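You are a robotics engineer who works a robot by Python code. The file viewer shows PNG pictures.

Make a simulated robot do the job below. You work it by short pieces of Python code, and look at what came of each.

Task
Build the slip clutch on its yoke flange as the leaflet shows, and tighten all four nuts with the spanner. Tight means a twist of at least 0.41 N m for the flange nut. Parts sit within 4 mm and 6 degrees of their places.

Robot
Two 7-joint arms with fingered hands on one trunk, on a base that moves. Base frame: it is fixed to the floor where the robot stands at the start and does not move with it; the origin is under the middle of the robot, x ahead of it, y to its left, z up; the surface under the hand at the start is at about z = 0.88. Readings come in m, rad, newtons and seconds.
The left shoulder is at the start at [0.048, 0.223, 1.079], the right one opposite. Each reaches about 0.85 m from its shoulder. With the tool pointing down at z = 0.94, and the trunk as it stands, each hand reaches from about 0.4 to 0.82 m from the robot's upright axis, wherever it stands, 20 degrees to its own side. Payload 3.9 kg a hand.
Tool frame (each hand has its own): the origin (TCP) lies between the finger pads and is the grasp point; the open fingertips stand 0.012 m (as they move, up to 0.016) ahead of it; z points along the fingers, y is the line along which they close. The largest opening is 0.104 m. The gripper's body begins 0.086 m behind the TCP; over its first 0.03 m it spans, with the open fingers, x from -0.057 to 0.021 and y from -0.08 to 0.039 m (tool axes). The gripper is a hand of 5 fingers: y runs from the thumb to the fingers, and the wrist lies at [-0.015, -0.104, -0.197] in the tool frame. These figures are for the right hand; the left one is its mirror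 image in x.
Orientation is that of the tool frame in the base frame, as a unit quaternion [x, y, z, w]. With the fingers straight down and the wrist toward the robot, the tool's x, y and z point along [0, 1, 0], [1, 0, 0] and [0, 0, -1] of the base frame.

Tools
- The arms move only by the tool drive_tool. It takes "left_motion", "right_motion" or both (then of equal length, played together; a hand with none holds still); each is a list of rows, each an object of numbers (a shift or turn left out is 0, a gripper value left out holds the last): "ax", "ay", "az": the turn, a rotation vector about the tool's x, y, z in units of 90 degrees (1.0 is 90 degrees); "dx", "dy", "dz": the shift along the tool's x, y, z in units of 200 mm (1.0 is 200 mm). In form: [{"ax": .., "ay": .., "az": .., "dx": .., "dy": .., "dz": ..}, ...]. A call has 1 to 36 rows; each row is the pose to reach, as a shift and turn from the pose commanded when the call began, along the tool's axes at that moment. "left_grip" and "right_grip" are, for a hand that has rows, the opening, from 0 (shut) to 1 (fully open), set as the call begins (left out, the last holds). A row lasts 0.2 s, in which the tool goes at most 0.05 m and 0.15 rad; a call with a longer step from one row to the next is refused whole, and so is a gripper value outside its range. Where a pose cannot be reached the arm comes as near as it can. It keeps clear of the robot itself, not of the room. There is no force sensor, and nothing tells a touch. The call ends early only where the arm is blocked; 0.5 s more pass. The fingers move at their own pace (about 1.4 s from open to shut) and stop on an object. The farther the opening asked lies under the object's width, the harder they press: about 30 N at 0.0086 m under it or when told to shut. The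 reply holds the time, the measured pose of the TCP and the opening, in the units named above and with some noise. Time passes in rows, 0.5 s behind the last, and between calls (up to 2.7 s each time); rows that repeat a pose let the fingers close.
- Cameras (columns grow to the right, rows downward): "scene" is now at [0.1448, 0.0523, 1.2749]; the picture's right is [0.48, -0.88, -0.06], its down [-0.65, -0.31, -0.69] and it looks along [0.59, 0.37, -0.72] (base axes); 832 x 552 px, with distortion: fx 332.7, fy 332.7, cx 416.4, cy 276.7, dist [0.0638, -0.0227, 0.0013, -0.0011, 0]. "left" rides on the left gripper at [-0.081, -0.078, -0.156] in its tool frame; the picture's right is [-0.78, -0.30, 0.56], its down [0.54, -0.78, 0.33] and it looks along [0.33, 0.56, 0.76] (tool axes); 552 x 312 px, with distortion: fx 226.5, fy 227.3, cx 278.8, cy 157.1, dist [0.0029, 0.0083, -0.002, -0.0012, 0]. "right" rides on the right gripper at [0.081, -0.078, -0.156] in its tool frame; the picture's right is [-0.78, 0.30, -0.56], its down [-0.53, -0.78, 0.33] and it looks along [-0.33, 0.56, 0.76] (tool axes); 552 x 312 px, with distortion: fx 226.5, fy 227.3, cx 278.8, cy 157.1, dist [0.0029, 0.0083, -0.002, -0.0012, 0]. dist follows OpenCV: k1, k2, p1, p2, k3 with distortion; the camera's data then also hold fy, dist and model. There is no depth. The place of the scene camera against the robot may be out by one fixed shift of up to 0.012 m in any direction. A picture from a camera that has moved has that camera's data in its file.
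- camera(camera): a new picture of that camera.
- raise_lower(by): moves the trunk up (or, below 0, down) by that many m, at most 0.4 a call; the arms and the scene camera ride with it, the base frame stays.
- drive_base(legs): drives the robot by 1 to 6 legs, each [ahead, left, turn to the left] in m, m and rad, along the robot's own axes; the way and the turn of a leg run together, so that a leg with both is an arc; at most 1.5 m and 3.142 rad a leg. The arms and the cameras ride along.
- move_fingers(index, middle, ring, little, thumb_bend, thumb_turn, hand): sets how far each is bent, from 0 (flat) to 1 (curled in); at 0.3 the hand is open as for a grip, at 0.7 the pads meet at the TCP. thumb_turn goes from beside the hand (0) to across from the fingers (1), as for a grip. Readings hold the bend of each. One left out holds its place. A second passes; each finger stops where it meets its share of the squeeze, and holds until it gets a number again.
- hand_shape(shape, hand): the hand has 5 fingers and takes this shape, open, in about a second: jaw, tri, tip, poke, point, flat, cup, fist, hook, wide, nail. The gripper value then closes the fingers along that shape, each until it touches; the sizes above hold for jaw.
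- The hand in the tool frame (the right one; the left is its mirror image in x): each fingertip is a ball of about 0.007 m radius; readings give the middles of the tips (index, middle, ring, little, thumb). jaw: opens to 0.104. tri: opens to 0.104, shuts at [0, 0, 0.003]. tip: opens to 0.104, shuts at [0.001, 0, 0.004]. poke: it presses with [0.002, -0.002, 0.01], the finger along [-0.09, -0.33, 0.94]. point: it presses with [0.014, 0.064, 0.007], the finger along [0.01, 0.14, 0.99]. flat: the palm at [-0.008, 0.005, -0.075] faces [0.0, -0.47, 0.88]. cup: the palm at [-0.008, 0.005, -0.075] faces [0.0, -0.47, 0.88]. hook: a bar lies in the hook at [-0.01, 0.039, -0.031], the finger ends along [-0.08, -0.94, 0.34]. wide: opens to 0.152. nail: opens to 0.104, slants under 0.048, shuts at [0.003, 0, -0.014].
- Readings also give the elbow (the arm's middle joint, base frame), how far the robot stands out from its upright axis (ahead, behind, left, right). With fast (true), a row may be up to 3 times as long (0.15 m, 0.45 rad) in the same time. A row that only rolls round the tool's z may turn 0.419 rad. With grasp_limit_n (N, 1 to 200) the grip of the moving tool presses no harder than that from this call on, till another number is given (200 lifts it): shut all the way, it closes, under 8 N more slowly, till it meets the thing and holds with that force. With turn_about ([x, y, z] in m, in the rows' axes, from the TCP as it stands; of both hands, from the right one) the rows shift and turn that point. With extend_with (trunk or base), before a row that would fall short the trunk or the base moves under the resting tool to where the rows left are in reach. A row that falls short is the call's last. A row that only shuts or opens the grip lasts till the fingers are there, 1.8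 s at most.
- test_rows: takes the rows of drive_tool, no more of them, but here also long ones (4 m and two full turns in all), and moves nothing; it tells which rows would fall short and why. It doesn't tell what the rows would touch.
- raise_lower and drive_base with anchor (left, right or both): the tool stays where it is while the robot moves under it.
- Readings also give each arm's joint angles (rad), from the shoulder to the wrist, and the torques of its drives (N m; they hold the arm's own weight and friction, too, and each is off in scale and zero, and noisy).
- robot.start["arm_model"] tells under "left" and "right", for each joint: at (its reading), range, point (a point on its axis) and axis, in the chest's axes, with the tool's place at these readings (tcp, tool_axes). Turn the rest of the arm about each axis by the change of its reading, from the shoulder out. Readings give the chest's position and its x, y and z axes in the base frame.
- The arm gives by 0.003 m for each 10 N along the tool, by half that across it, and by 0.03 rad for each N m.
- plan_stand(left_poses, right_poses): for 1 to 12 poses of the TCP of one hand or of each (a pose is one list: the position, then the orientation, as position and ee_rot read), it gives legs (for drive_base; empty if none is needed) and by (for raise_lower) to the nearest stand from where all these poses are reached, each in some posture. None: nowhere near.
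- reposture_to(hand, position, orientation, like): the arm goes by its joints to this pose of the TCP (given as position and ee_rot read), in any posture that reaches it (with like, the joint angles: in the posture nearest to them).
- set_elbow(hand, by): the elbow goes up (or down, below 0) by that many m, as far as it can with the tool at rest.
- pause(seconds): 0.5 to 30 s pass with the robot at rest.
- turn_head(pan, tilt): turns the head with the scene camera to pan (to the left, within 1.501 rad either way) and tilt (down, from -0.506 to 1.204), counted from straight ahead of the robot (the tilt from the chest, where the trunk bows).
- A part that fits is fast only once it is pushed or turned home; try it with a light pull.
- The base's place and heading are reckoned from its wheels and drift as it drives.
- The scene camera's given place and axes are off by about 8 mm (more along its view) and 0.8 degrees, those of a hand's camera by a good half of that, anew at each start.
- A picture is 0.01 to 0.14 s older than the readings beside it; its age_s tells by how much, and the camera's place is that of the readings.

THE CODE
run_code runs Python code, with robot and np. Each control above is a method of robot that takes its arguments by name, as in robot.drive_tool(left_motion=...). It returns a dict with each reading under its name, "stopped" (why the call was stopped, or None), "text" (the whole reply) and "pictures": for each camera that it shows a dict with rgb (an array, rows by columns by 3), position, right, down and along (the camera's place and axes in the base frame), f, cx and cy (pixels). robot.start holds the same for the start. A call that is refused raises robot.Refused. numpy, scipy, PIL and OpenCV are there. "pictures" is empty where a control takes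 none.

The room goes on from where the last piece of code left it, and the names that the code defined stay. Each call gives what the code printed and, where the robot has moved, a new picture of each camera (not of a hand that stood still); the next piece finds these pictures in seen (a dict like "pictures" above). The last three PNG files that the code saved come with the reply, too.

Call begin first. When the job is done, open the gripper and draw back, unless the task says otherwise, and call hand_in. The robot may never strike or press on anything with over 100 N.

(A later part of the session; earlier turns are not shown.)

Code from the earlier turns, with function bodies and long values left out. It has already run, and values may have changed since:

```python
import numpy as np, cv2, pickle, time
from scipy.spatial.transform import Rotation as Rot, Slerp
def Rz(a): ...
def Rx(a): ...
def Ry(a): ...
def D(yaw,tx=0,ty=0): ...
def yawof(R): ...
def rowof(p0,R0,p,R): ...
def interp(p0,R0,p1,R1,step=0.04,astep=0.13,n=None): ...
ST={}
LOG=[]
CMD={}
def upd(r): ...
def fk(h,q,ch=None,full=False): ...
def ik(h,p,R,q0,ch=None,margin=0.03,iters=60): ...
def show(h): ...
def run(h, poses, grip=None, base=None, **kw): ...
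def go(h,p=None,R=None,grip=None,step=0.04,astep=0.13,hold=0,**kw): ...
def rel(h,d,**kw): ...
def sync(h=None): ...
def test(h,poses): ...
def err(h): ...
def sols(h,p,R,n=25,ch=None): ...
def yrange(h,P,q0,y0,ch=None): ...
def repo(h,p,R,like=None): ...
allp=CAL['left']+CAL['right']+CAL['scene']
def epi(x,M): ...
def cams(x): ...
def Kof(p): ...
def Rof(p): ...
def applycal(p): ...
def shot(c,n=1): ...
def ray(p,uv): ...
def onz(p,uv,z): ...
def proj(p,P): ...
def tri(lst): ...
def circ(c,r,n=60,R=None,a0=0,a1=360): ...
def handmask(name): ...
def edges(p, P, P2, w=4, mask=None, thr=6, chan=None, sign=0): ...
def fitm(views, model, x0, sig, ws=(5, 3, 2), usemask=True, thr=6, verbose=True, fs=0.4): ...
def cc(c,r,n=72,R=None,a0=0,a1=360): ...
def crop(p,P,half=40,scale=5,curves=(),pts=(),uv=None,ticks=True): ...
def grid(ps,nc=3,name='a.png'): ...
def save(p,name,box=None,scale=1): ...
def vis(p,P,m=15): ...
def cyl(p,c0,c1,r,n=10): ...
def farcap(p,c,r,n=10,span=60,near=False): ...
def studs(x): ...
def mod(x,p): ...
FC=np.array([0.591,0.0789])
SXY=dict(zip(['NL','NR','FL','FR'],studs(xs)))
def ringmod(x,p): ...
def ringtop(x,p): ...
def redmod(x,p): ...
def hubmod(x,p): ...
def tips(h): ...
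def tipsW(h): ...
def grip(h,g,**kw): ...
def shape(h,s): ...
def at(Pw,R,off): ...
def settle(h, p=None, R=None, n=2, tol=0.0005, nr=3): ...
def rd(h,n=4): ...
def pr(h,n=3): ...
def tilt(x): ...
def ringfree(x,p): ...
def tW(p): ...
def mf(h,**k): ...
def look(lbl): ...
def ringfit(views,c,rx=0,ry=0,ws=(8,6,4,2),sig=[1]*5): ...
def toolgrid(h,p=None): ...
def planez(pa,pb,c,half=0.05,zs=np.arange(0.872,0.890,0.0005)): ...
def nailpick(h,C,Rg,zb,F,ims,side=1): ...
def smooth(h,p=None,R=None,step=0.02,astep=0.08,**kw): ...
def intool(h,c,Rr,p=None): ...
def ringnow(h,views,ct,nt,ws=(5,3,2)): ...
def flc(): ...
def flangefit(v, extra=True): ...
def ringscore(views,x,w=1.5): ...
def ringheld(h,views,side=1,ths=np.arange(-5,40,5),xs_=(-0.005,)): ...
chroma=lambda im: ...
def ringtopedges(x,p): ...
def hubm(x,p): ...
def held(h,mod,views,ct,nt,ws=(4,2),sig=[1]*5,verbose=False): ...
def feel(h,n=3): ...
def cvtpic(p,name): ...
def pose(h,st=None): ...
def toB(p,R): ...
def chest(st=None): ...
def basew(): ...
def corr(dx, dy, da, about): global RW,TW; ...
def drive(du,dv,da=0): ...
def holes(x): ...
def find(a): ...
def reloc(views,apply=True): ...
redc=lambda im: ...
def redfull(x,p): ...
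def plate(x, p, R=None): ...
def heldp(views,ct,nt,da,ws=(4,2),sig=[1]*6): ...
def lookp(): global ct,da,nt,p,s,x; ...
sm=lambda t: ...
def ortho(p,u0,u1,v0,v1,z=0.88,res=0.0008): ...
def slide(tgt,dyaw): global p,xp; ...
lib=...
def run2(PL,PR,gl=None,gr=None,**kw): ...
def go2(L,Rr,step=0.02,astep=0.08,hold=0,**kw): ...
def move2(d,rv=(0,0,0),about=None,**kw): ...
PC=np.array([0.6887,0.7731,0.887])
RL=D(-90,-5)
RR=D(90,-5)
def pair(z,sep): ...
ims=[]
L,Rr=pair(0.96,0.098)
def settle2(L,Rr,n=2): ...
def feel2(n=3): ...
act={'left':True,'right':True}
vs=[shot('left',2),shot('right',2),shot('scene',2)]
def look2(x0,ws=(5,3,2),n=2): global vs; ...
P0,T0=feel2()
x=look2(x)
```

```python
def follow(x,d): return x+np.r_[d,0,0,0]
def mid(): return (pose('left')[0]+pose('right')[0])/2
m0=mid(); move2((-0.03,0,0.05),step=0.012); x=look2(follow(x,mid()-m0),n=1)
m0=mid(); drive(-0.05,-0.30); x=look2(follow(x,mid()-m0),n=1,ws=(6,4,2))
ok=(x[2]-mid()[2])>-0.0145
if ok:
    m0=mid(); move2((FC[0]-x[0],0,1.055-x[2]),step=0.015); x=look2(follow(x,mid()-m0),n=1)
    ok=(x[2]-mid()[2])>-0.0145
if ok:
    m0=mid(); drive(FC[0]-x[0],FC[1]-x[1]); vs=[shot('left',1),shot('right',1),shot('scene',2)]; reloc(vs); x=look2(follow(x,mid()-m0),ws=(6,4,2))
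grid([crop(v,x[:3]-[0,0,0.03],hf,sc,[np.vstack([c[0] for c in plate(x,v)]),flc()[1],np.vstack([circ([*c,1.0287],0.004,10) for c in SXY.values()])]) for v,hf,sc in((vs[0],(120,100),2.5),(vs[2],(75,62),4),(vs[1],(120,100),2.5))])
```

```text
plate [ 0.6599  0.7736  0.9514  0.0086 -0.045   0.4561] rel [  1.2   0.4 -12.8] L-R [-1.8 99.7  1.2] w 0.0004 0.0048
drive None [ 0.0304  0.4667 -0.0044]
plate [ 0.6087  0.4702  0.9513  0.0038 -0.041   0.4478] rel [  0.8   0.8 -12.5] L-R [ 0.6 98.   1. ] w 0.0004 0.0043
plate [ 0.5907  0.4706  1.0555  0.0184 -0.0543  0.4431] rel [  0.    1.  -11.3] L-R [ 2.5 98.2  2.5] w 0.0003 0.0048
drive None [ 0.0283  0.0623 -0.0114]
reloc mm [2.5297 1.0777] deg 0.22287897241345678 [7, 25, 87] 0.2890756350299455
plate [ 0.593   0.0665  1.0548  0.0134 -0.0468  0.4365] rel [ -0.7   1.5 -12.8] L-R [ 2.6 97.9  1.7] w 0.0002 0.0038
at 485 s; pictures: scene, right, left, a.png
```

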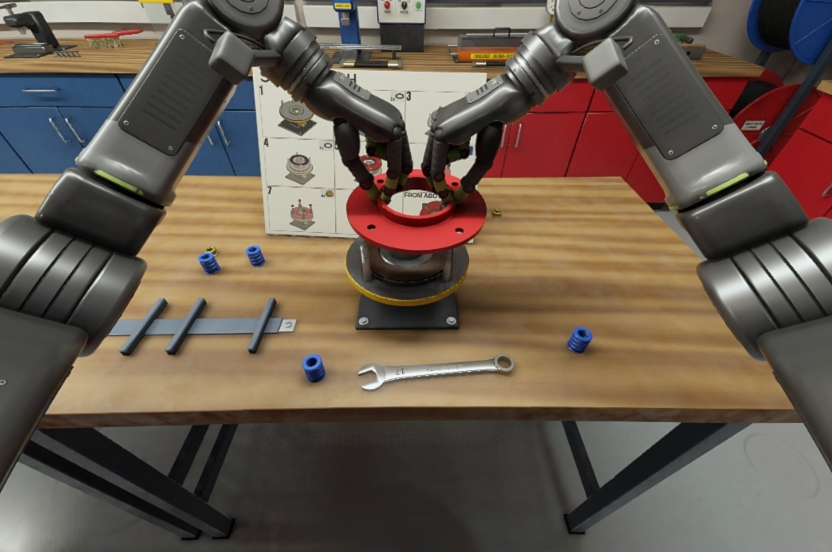

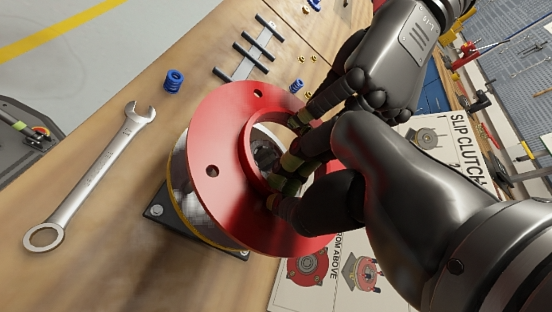

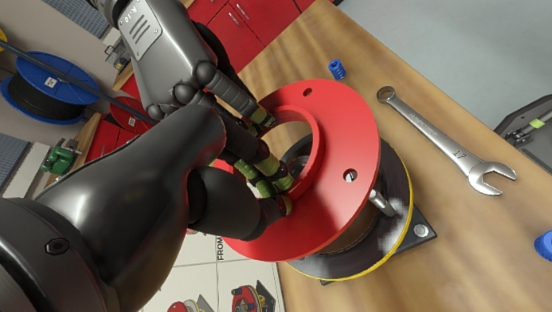

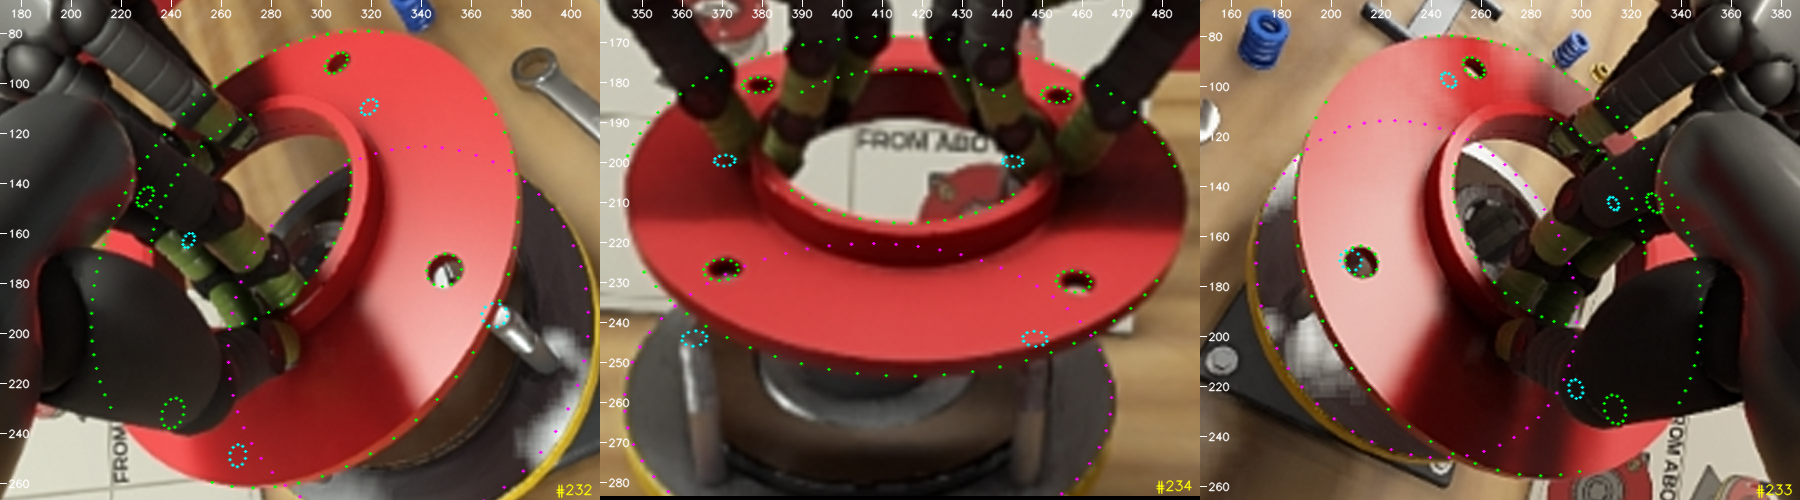

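```python
SA=0.4556
def align(x,z,tg=None):
    tg=FC if tg is None else tg
    rv=np.array([-x[3],-x[4],np.radians((SA-x[5])*100)]); d=np.array([*tg,z])-x[:3]
    move2(d,rv,about=x[:3],step=0.006,astep=0.02); return np.array([*tg,z,0,0,SA])
def nearflange(x,p):
    c=np.array([x[0],x[1],0.9657]); out=[farcap(p,c,0.0935,40,75,True)+(lambda im:im[...,2]-im[...,0],0)]
    if p['name']=='scene':
        for k in('NL','NR'): out.append(cyl(p,[*(SXY[k]-FC+x[:2]),0.972],[*(SXY[k]-FC+x[:2]),1.005],0.0048,8))
    return out
def flchk(): print('flange off',[((fitm([v],nearflange,FC,[1,1],ws=(3,2),verbose=False)-FC)*1000).round(1) for v in vs])
def showp(x): grid([crop(v,[*SXY[k],1.03],hf,sc,[np.vstack([c[0] for c in plate(x,v)]),flc()[1],np.vstack([circ([*c,1.0287],0.004,10) for c in SXY.values()])]) for v,k,hf,sc in((vs[0],'NL',40,6),(vs[2],'NL',30,8),(vs[2],'NR',30,8),(vs[1],'NR',40,6))],4)
x=look2(align(x,1.046)); flchk()
x=look2(align(x,1.041)); flchk(); showp(x)
```

```text
plate [ 0.5899  0.0763  1.046   0.0106 -0.0018  0.4482] rel [ -1.1   1.8 -12.9] L-R [-1.1 96.7  1.2] w 0.0002 0.0038
flange off [array([0.4, 1.6]), array([-0.2,  0.1]), array([-1.2, -0.4])]
plate [ 0.5918  0.0793  1.0408 -0.007   0.0006  0.4607] rel [ -0.6   1.8 -12.6] L-R [-0.7 97.1 -1.5] w 0.0004 0.0041
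flange off [array([-0.9,  2.2]), array([-0.1, -0.8]), array([-1.2, -0.4])]
at 488 s; pictures: scene, right, left, a.png
```

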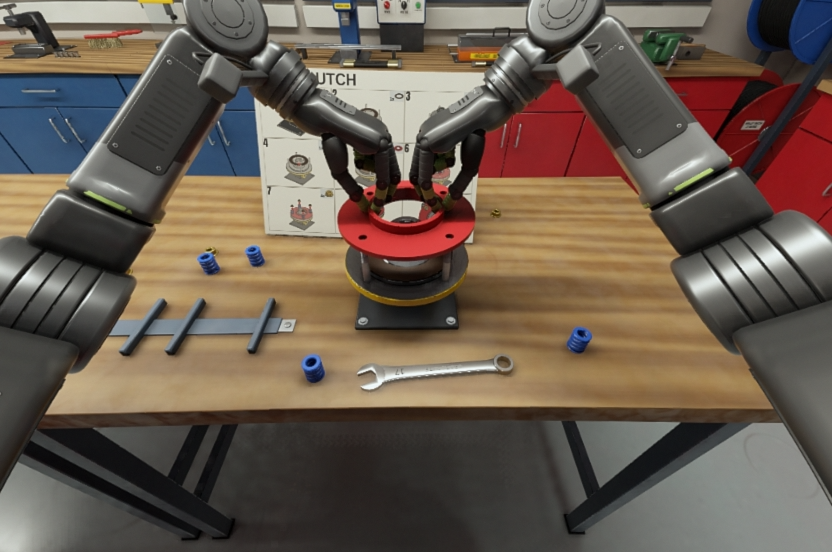

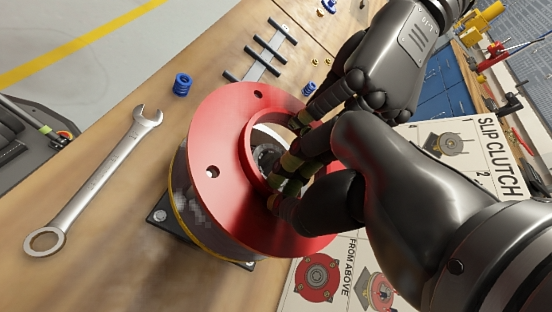

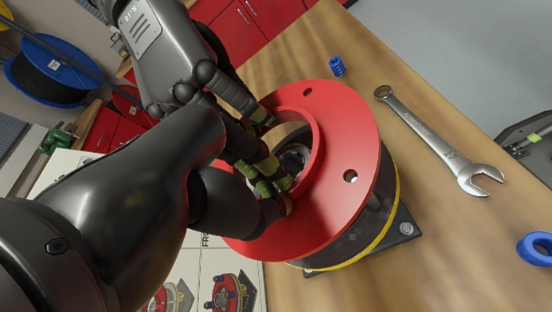

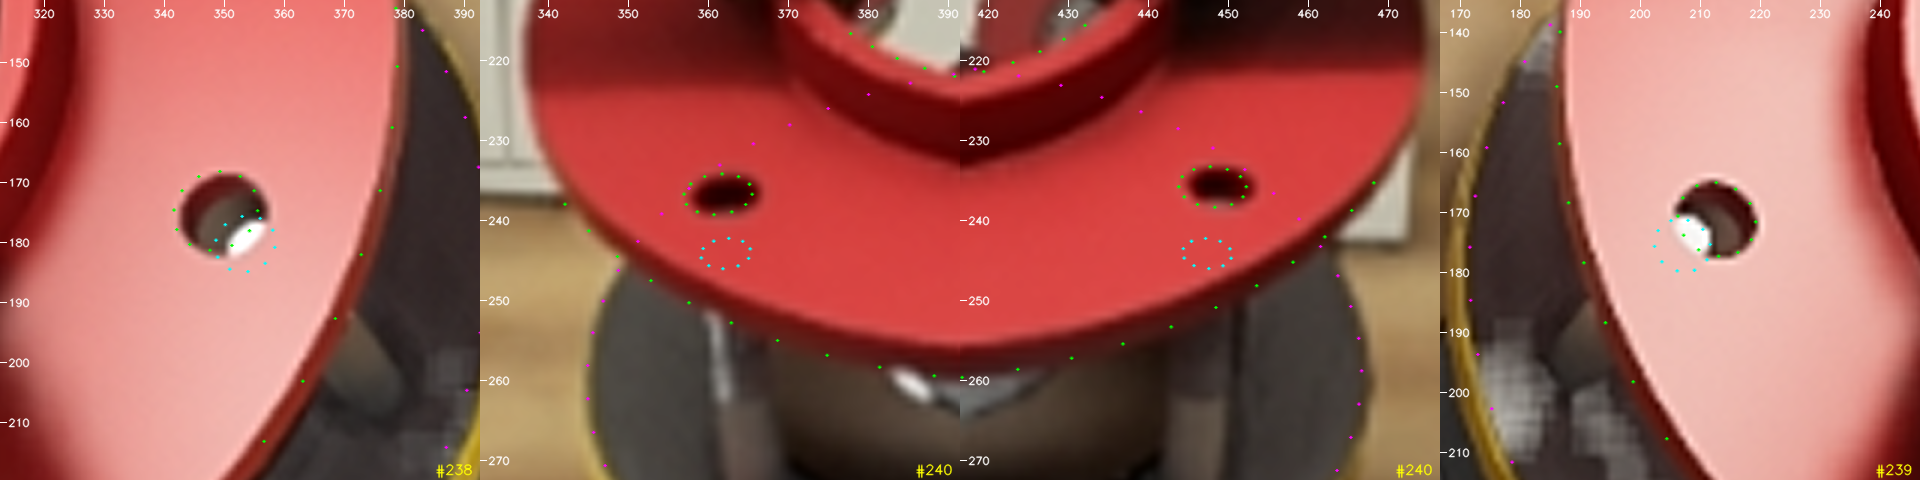

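```python
tg=FC+[-0.0007,0.0003]
x=align(x,1.038,tg); P0,T0=feel2(); relz=-0.0126
for i in range(8):
    move2((0,0,-0.002)); P,T=feel2(2); print('plate z %.4f'%(P[:,2].mean()+relz),P[:,2],(T-T0).round(1))
    if (T-T0).sum()<-7: break
x[2]=P[:,2].mean()+relz; x=look2(x); showp(x)
```

```text
plate z 1.0369 [1.0497 1.0493] [-0.3 -0.4]
plate z 1.0341 [1.0468 1.0467] [-0.4 -0.8]
plate z 1.0328 [1.0455 1.0453] [-0.1 -0.6]
plate z 1.0304 [1.0439 1.042 ] [ 0.  -0.5]
plate z 1.0296 [1.0432 1.0412] [-0.8 -1.3]
plate z 1.0259 [1.0381 1.039 ] [ 0.7 -0.3]
plate z 1.0238 [1.036  1.0368] [-0.5 -0.3]
plate z 1.0221 [1.0344 1.0351] [-0.1 -0.2]
plate [ 0.5907  0.079   1.0215 -0.0015 -0.0046  0.4602] rel [ -0.4   1.4 -13.3] L-R [-2.1 98.5 -0.7] w 0.0004 0.003
at 496 s; pictures: scene, right, left, a.png
```

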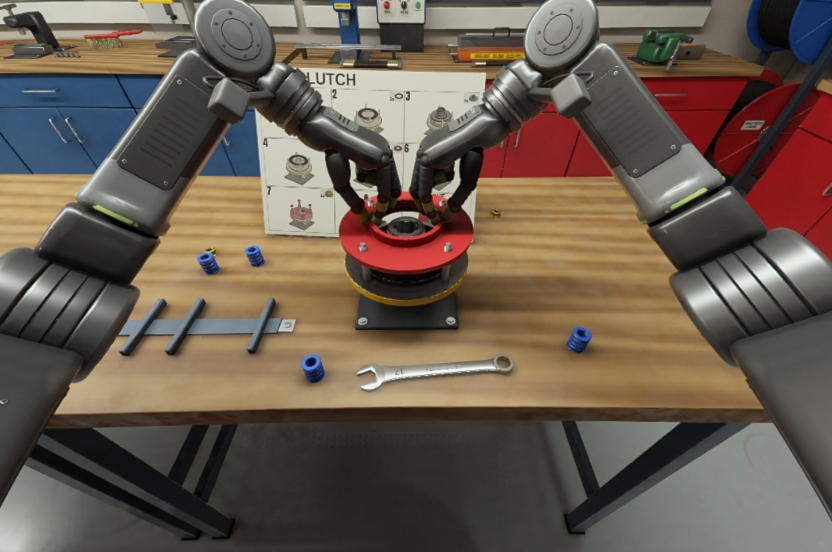

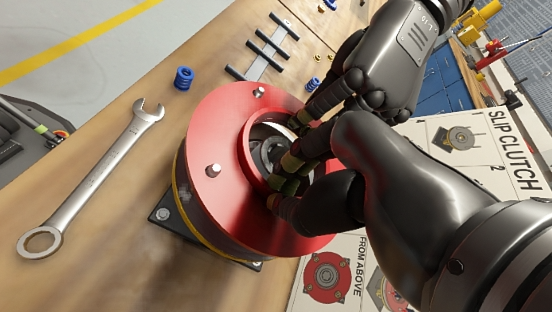

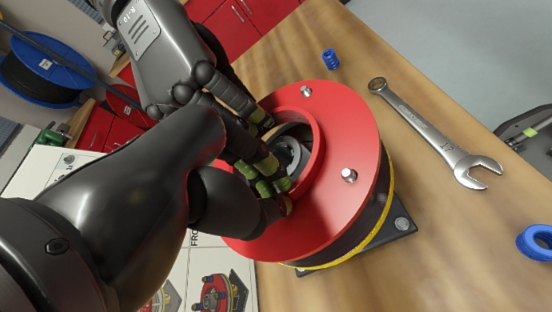

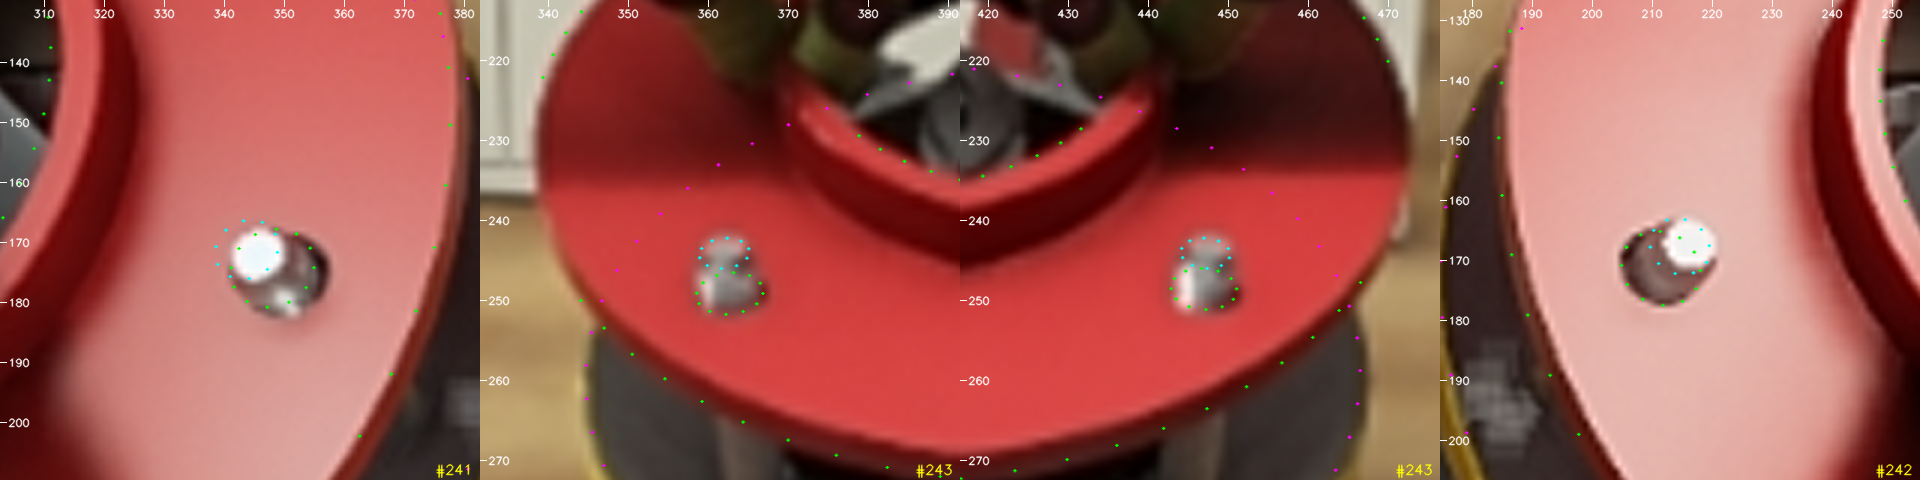

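```python
move2((0,0,-0.008),step=0.004); P0,T0=feel2(); relz=-0.013
for i in range(14):
    move2((0,0,-0.002)); P,T=feel2(2); print('plate z %.4f'%(P[:,2].mean()+relz),P[:,2],'sep %.4f'%(P[0,1]-P[1,1]),(T-T0).round(1))
    if (T-T0).sum()<-4: break
x[2]=P[:,2].mean()+relz; x=look2(x)
grid([crop(v,x[:3],hf,sc) for v,hf,sc in((vs[0],(100,83),3),(vs[2],(60,50),5),(vs[1],(100,83),3))])
```

```text
plate z 1.0118 [1.0246 1.025 ] sep 0.0969 [ 0.1 -0. ]
plate z 1.0088 [1.0217 1.0219] sep 0.0964 [-0.2  0.3]
plate z 1.0091 [1.0221 1.0221] sep 0.0972 [-0.9  0.6]
plate z 1.0059 [1.0184 1.0194] sep 0.0973 [-0.9  0.3]
plate z 1.0063 [1.0195 1.0191] sep 0.0964 [-2.1 -0.8]
plate z 1.0050 [1.0181 1.0179] sep 0.0961 [-3.7 -5. ]
plate [ 0.5898  0.0801  1.0046 -0.0049  0.0025  0.4642] rel [ -2.    2.5 -13.4] L-R [-1.  96.1  0.2] w 0.0 0.0033
at 502 s; pictures: scene, right, left, a.png
```

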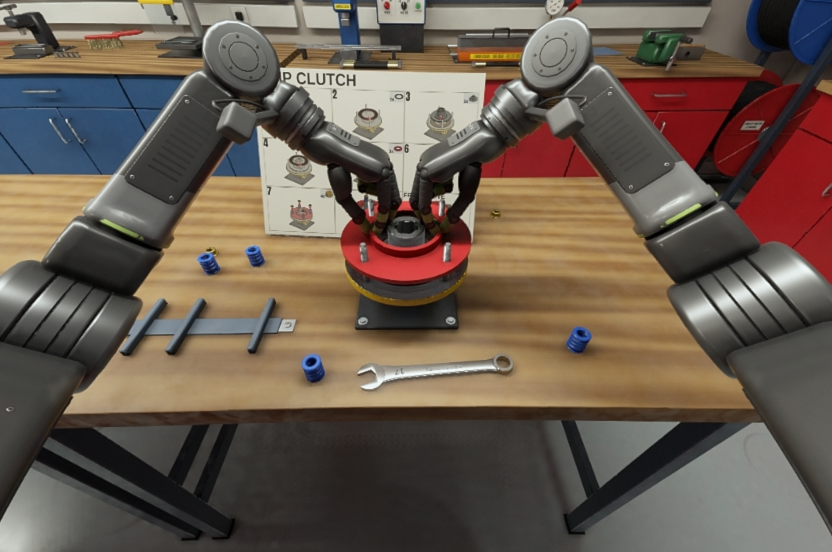

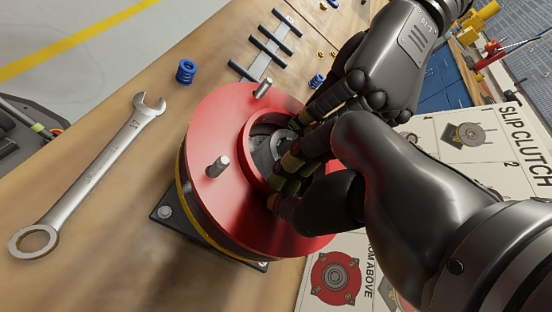

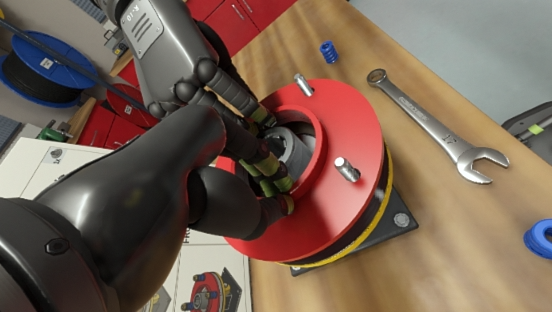

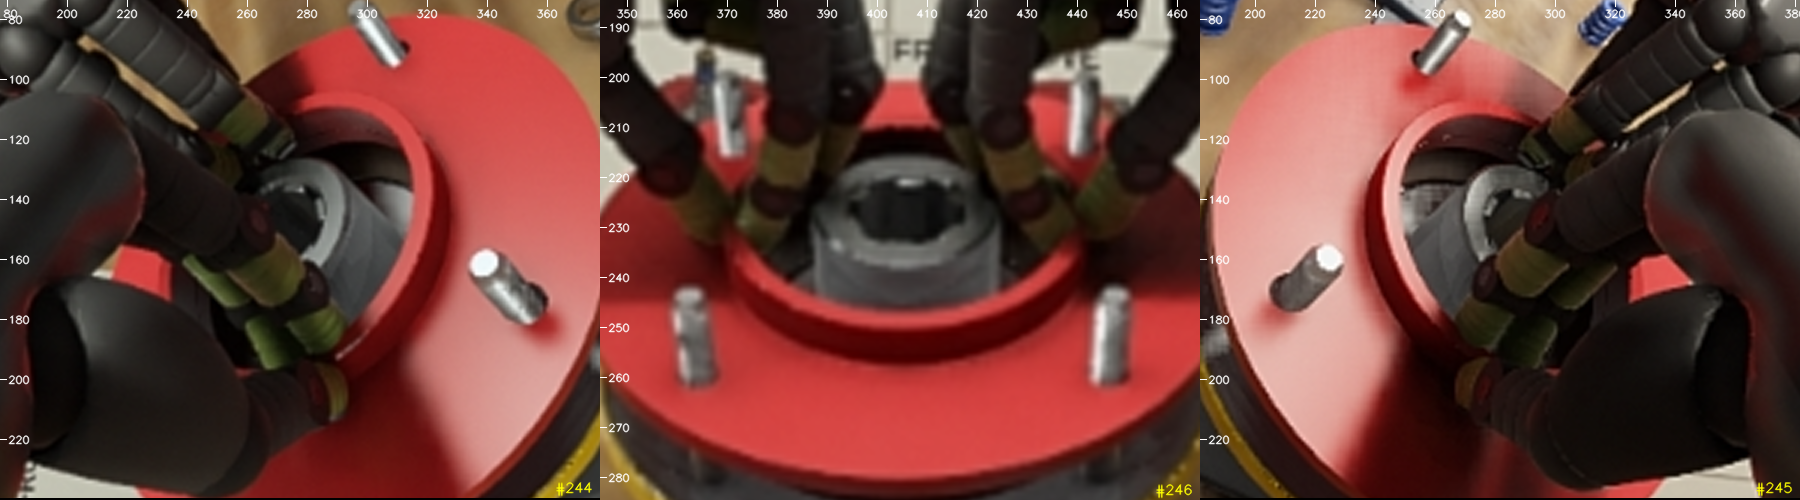

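```python
move2((0,0,0.005),step=0.003)
go2((CMD['left'][0]+[0,0.002,0],CMD['left'][1]),(CMD['right'][0]+[0,-0.002,0],CMD['right'][1]),gl=0.12,gr=0.12,hold=5)
move2((0,0,0.06),step=0.015)
go2((np.array([0.54,0.28,1.12]),D(-45)),(np.array([0.54,-0.13,1.12]),D(45)),step=0.04,astep=0.13)
x=look2([*FC,0.984,0,0,SA],ws=(6,4,2))
grid([crop(v,x[:3],hf,sc) for v,hf,sc in((vs[0],(100,83),3),(vs[2],(75,62),4),(vs[1],(100,83),3))])
```

```text
plate [ 0.5903  0.0801  0.9865 -0.0004  0.0017  0.4583] rel [  51.3    8.5 -133.5] L-R [ -1.8 408.7   0.9] w 0.0144 0.0114
at 510 s; pictures: scene, right, left, a.png
```

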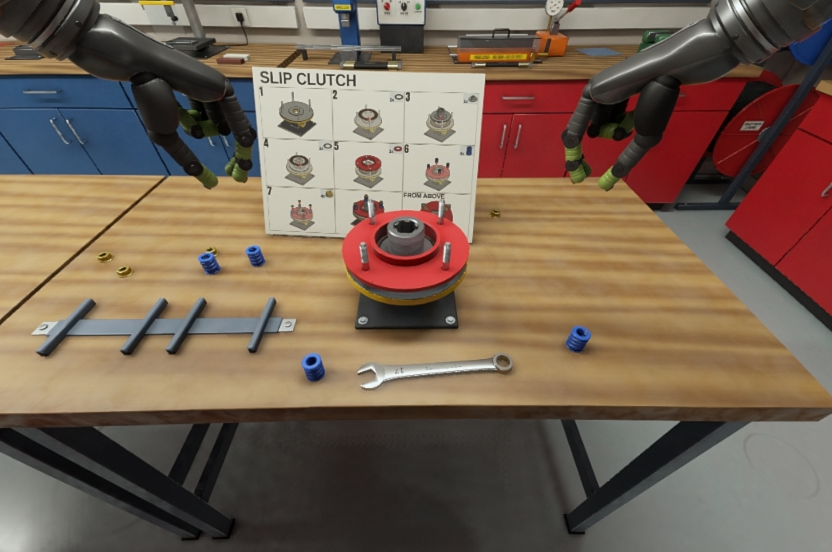

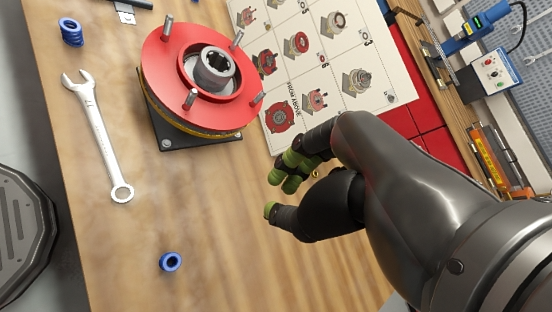

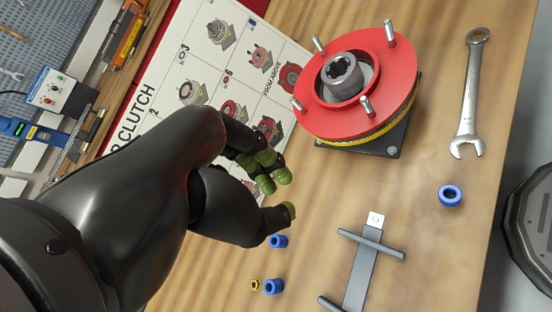

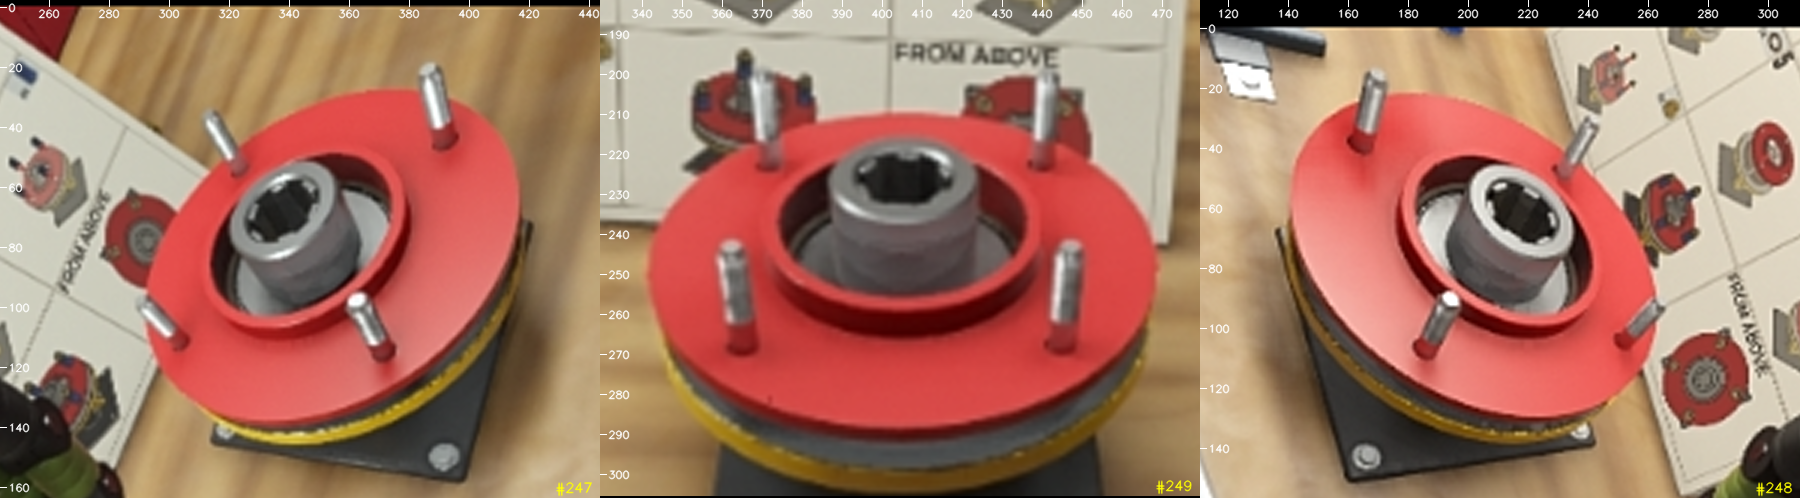

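```python
r=upd(robot.raise_lower(by=0.08)); sync(); upd(robot.turn_head(pan=0.0,tilt=0.78))
go2((np.array([0.55,0.33,1.10]),D(-15)),(np.array([0.52,-0.16,1.10]),D(15)),step=0.04,astep=0.13)
vs=[shot('left',2),shot('right',2),shot('scene',2)]; reloc(vs); show('left'); show('right'); print(basew())
blue=lambda im:(im[...,2]-im[...,0])/(im.sum(-1)+80)*400
def sprfull(x,p):
    c=np.array([x[0],x[1],0.88]); t=c+[0,0,x[2]]
    return [cyl(p,c+[0,0,0.002],t-[0,0,0.002],x[3],10)+(blue,0),farcap(p,t,x[3],12,60)+(blue,0),farcap(p,c,x[3],12,60,True)+(blue,0),cc(t,x[4],20)]
SP={}
for nm,c in(('s1',(0.434,0.198)),('s2',(0.478,-0.178)),('s3',(0.654,0.432)),('s4',(0.675,0.359))):
    Vv=[v for v in allp if vis(v,[*c,0.895],20)]
    SP[nm]=fitm(Vv,sprfull,[*c,0.03,0.012,0.006],[1]*5,ws=(5,3,2))
grid([crop(LOG[i],[*SP[nm][:2],0.895],30,7,[np.vstack([c[0] for c in sprfull(SP[nm],LOG[i])])]) for i,nm in((7,'s1'),(16,'s2'),(5,'s3'),(5,'s4'))],4)
```

```text
reloc mm [ 0.1028 -0.0354] deg 0.03251964832136873 [122, 69, 230] 0.2802520384724829
left p [0.5486 0.3298 1.0986] yaw -14.9 z [-0.0008 -0.0027 -1.    ] w 0.0144 q [ 1.21  0.88 -0.65  1.81  1.14 -1.63  0.41] elb [0.258 0.53  1.12 ]
right p [ 0.5226 -0.1602  1.1022] yaw 15.2 z [ 0.0071 -0.0015 -1.    ] w 0.0114 q [ 1.25  0.82 -0.71  1.93  1.12 -1.68  0.56] elb [ 0.271 -0.391  1.12 ]
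[ 0.0311  0.0607 -0.007 ]
fit [0.4358 0.2013 0.0323 0.0119 0.0069] n 813 med 0.29 in 0.83
fit [ 0.4809 -0.1713  0.0364  0.009   0.009 ] n 604 med 0.52 in 0.59
fit [0.6479 0.4322 0.0309 0.0114 0.0065] n 716 med 0.21 in 0.97
fit [0.6694 0.3598 0.0309 0.0112 0.0068] n 959 med 0.23 in 0.92
at 515 s; pictures: scene, right, left, a.png
```

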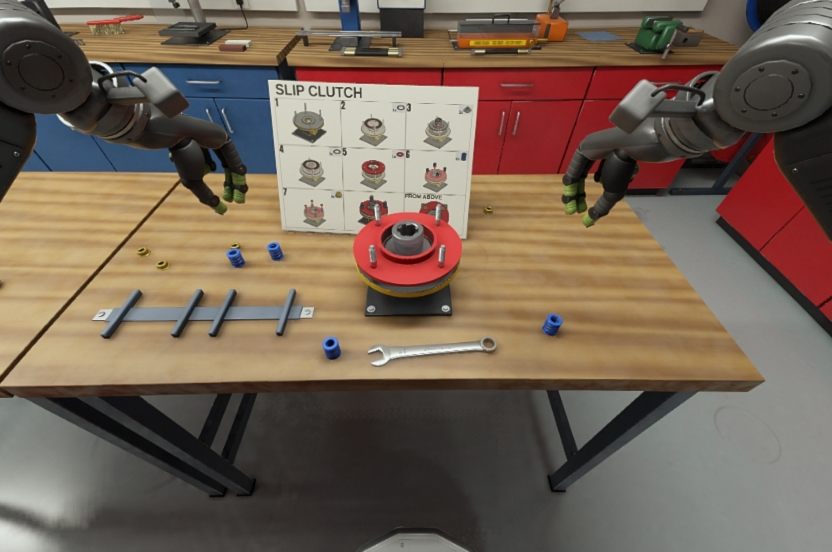

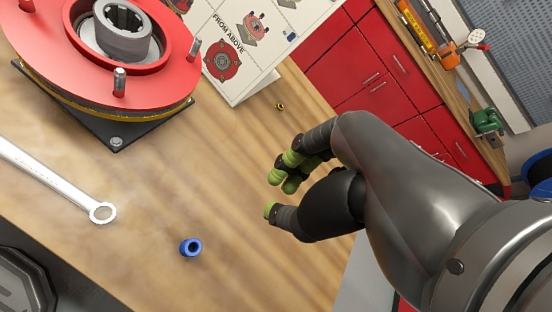

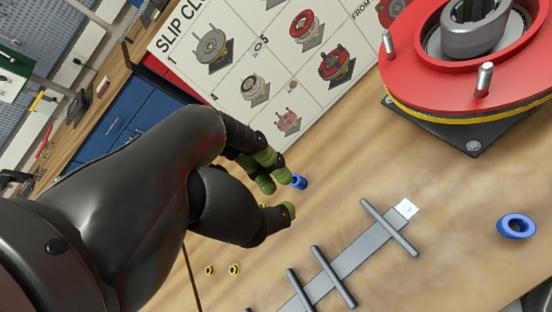

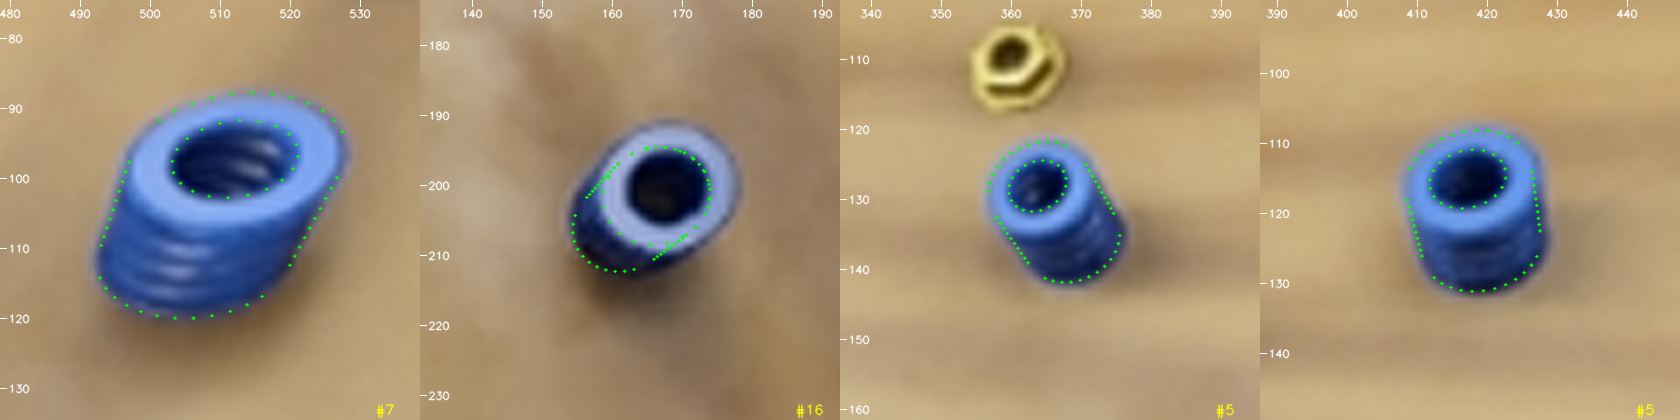

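```python
SH,SR,SI=0.0315,0.012,0.0068
def sprm(x,p):
    R=tilt(x[3:5]); c=x[:3]; t=c+R[:,2]*SH; v=c-p['position']; a=np.degrees(np.arctan2(v[1],v[0]))
    return [cyl(p,c+R[:,2]*0.002,t-R[:,2]*0.002,SR,10)+(blue,0),cc(t,SR,12,R,a-60,a+60)+(blue,0),cc(c,SR,12,R,a+120,a+240)+(blue,0),cc(t,SI,20,R)]
def dots(mod,x,v): return [np.vstack([c[0] for c in mod(x,v)])]
def goto(h,P,R,**kw):
    # move so that the measured pose becomes P,R (keeps the standing error correction)
    return smooth(h,CMD[h][0]+np.array(P)-pose(h)[0],R,**kw)
def pickspring(h,c,Rg):
    shape(h,'tri'); grip(h,0.42)
    go(h,(c[0],c[1],1.0),Rg); go(h,(c[0],c[1],0.945),Rg,step=0.02); settle(h,n=1)
    v=[shot(h,2),shot('scene',2)]; x=fitm(v[:1],sprm,[c[0],c[1],0.88,0,0],[1,1,1e-5,1e-5,1e-5],ws=(6,4,2)); im0=crop(v[0],x[:3]+[0,0,.015],40,5,dots(sprm,x,v[0]))
    assert np.linalg.norm(x[:2]-np.array(c[:2]))<0.006
    Pg=at([*x[:2],0.906],Rg,[0,0.001,0])
    goto(h,Pg+[0,0,0.02],Rg,step=0.012); settle(h,Pg+[0,0,0.02],Rg,n=1); goto(h,Pg,Rg,step=0.008); settle(h,Pg,Rg,n=1)
    grip(h,0.0,grasp_limit_n=8,hold=3); pr(h,1)
    smooth(h,CMD[h][0]+[0,0,0.04],step=0.012); pr(h,1)
    v=[shot(h,2),shot('scene',2)]; ct=np.array([0,0.001,0.026]); nt=np.array([0,0,-1.])
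    x,ct,nt=held(h,sprm,v,ct,nt,ws=(5,3,2),sig=[.01,.01,.003,.1,.1])
    grid([im0]+[crop(w,x[:3]+[0,0,.015],hf,sc,dots(sprm,x,w)) for w,hf,sc in((v[0],40,5),(v[1],25,8))])
    return x,ct,nt
x,ct,nt=pickspring('left',SP['s1'],D(-5))
```

```text
fit [ 0.4348  0.2024  0.88    0.     -0.    ] n 64 med 0.24 in 0.94
left p [0.4346 0.2033 0.9059] yaw -5.0 z [ 0.0028 -0.0005] w 0.0173 tips [[-8.1, 15.9, 4.8], [9.5, 14.1, 4.7], [24.7, -7.1, -61.8], [0.3, -16.8, 3.1]] err [ 0.1 -0.2 -0.2]
left p [0.4331 0.2022 0.9473] yaw -5.0 z [ 0.0028 -0.0005] w 0.0171 tips [[-8.1, 15.9, 4.8], [9.5, 14.1, 4.7], [25.6, -3.7, -66.0], [0.3, -16.8, 3.1]] err [-1.5 -1.3  1.2]
held [ 0.4349  0.2033  0.9206  0.0615 -0.0301] ct [ 1.1795  1.6552 26.6741] nt [-0.0641 -0.0219]
at 529 s; pictures: scene, left, a.png
```

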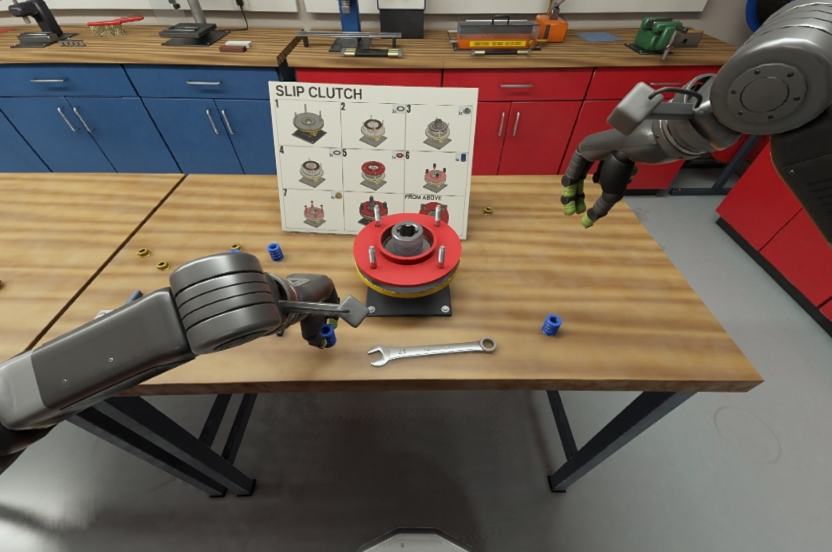

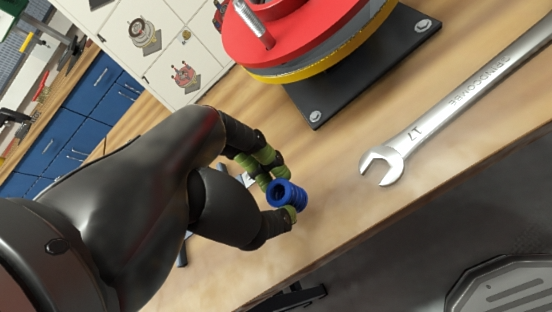

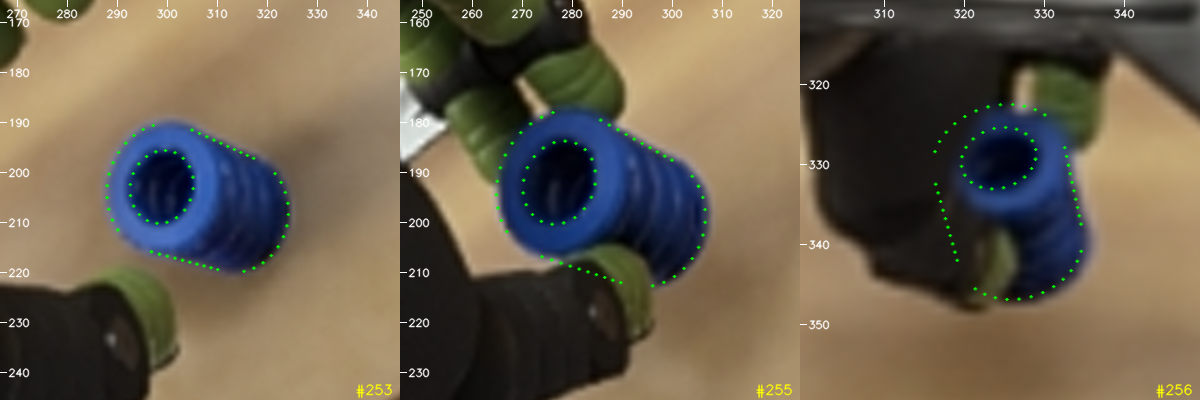

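```python
ZT=1.0287
def studm(x,p,z0=0.995):
    return [cyl(p,[x[0],x[1],z0],[x[0],x[1],ZT-0.003],0.0048,12),farcap(p,[x[0],x[1],ZT],0.0037,8,60)]
def other(h): return 'right' if h=='left' else 'left'
def upright(h,R,nt):
    # turn the hand so that the held part's axis is vertical
    n=R@nt; ax=np.cross(n,[0,0,1]); return Rot.from_rotvec(ax).as_matrix()@R
def overstud(h,k,Rp,ct,nt,z=0.012):
    S=np.array([*SXY[k],ZT+z])
    P=pose(h)[0]; smooth(h,(P[0],P[1],1.09),step=0.035)
    smooth(h,at(S+[0,0,0.015],Rp,ct),Rp,step=0.035,astep=0.13); goto(h,at(S,Rp,ct),Rp,step=0.01)
def sprlook(h,k,ct,nt,show=True):
    v=[shot(h,2),shot('scene',2),shot(other(h),2)]
    x,ct,nt=held(h,sprm,[w for w in v if w is v[0] or vis(w,[*SXY[k],1.05],25)],ct,nt,ws=(4,2),sig=[.01,.01,.003,.1,.1])
    st=[fitm([w],studm,SXY[k],[.003,.003],ws=(3,2),verbose=False) for w in v if w is v[0] or vis(w,[*SXY[k],1.01],15)]
    x0=fitm(v[:1],sprm,x,[.01,.01,1e-5,1e-5,1e-5],ws=(3,2),verbose=False)
    print('stud off',[((a-SXY[k])*1000).round(1) for a in st],'spring-stud own view',((x0[:2]-st[0])*1000).round(1))
    if show: grid([crop(w,[*SXY[k],1.04],hf,sc,dots(sprm,x,w)+dots(studm,SXY[k],w)) for w,hf,sc in((v[0],48,5),(v[1],40,6),(v[2],40,6))])
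    return x,ct,nt,x0[:2]-st[0]
go('right',(0.52,-0.10,1.13),D(15,-10))
Rp=upright('left',D(-30),nt*[0.5,0.5,1])
overstud('left','FL',Rp,ct,nt)
x,ct,nt,e=sprlook('left','FL',ct,nt)
```

```text
held [ 0.6424  0.1326  1.0452  0.0244 -0.022 ] ct [-1.3701 -1.6217 22.9678] nt [-0.0684 -0.0125]
stud off [array([2.2, 1.6]), array([-4.7, -0.5]), array([0.8, 2.9])] spring-stud own view [-5.7 -3.7]
at 535 s; pictures: scene, right, left, a.png
```

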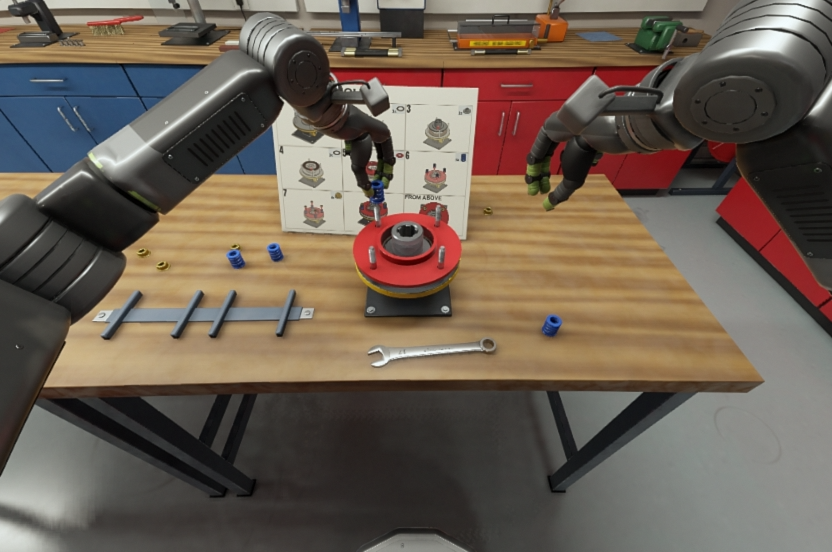

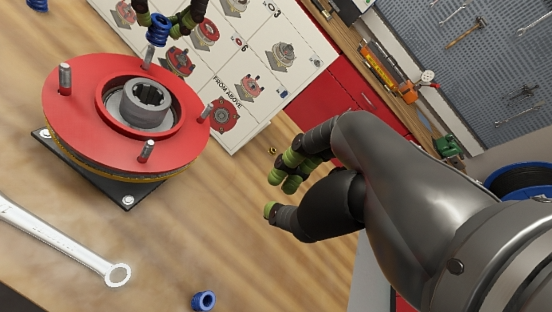

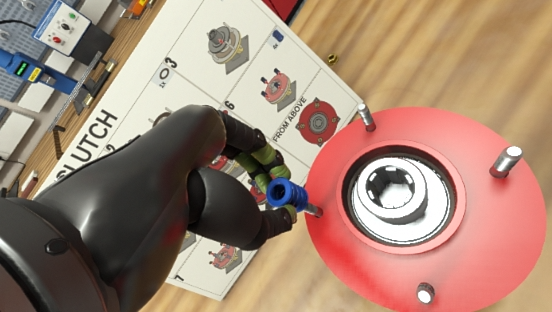

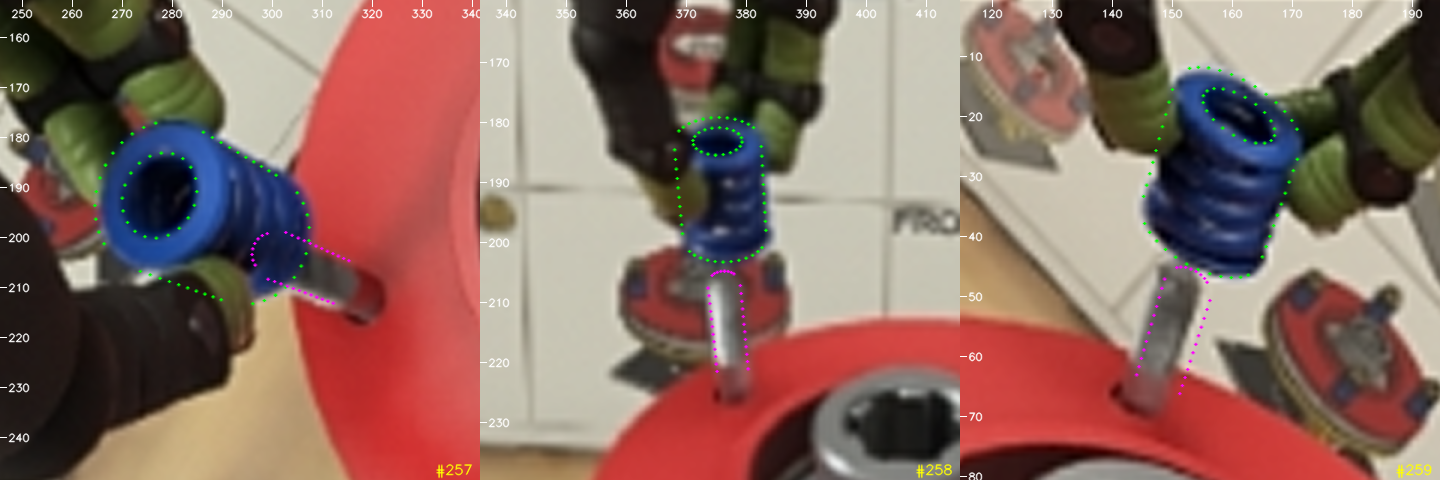

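```python
def asm(p,d,pl,skip=()):
    d=np.array(d); c=np.array([pl[0],pl[1],pl[2]])+d; out=[]
    v=c-p['position']; a=np.degrees(np.arctan2(v[1],v[0]))
    out.append(cc(c,pl[3],50,None,a-80,a+80))
    out.append(cc(c+[0,0,0.0134],pl[4],20,None,a-55,a+55)); out.append(cc(c+[0,0,0.0134],pl[4],20,None,a+130,a+230))
    out.append(cc(c,0.0518,16,None,a+135,a+225))
    for k,s_ in SXY.items():
        if k in skip: continue
        b=np.array([*s_,0])+d
        out.append(cyl(p,b+[0,0,pl[5]],b+[0,0,ZT-0.003],0.0048,10)); out.append(farcap(p,b+[0,0,ZT],0.0037,6,50))
    return out
Vv=[LOG[i] for i in(247,248,249,250,251,252,257,258,259)]
def jm(x,p):
    i=[id(v) for v in Vv].index(id(p)); return asm(p,x[5+3*i:8+3*i],[*x[:5],0.998])
xj=fitm(Vv,jm,np.r_[FC,0.9855,0.095,0.0462,np.zeros(27)],np.r_[[1]*5,[0.002]*27],ws=(3,2,1.5),verbose=False)
print(xj[:5]); print((xj[5:].reshape(-1,3)*1000).round(1))
PLm=[*xj[:5],0.998]
def fixview(v,skip=(),zlo=None):
    pl=list(PLm)
    if zlo: pl[5]=zlo
    d=fitm([v],lambda x,p:asm(p,x,pl,skip),np.zeros(3),[0.003,0.003,0.0015],ws=(3,2,1.5),verbose=False)
    v['position']=v['position']-d; v['fix']=d
    if 'tp' in v: v['tp']=v['tp']-d
    return (d*1000).round(1)
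v=[LOG[257],LOG[258],LOG[259]]; print([fixview(w) for w in v])
x,ct,nt=held('left',sprm,v,ct,nt,ws=(4,2),sig=[.01,.01,.003,.1,.1]); print((x[:2]-SXY['FL'])*1000)
grid([crop(w,[*FC,1.0],hf,sc,dots(sprm,x,w)+[np.vstack([c[0] for c in asm(w,[0,0,0],PLm)])]) for w,hf,sc in((v[0],(150,110),2.5),(v[1],(66,55),5),(v[2],(100,80),3))])
```

```text
[0.5905 0.0794 0.9865 0.0948 0.0461]
[[-0.8  0.8  0. ]
 [-1.2  0.2  0.8]
 [-0.8 -0.2  1.2]
 [-0.4  0.5  1.6]
 [-0.6  0.2  1.1]
 [-0.8  0.   0.7]
 [-1.4  0.3  0.1]
 [-0.6 -0.1  0.7]
 [-1.   1.8  0.8]]
[array([-1.4,  0.3,  0.1]), array([-0.6, -0.1,  0.7]), array([-1. ,  1.8,  0.8])]
held [ 0.6452  0.1323  1.0425  0.0148 -0.0122] ct [-0.5679 -0.3943 25.4503] nt [-0.0552 -0.0088]
[-0.6887 -2.3839]
at 535 s; pictures: none, as the robot has not moved
```

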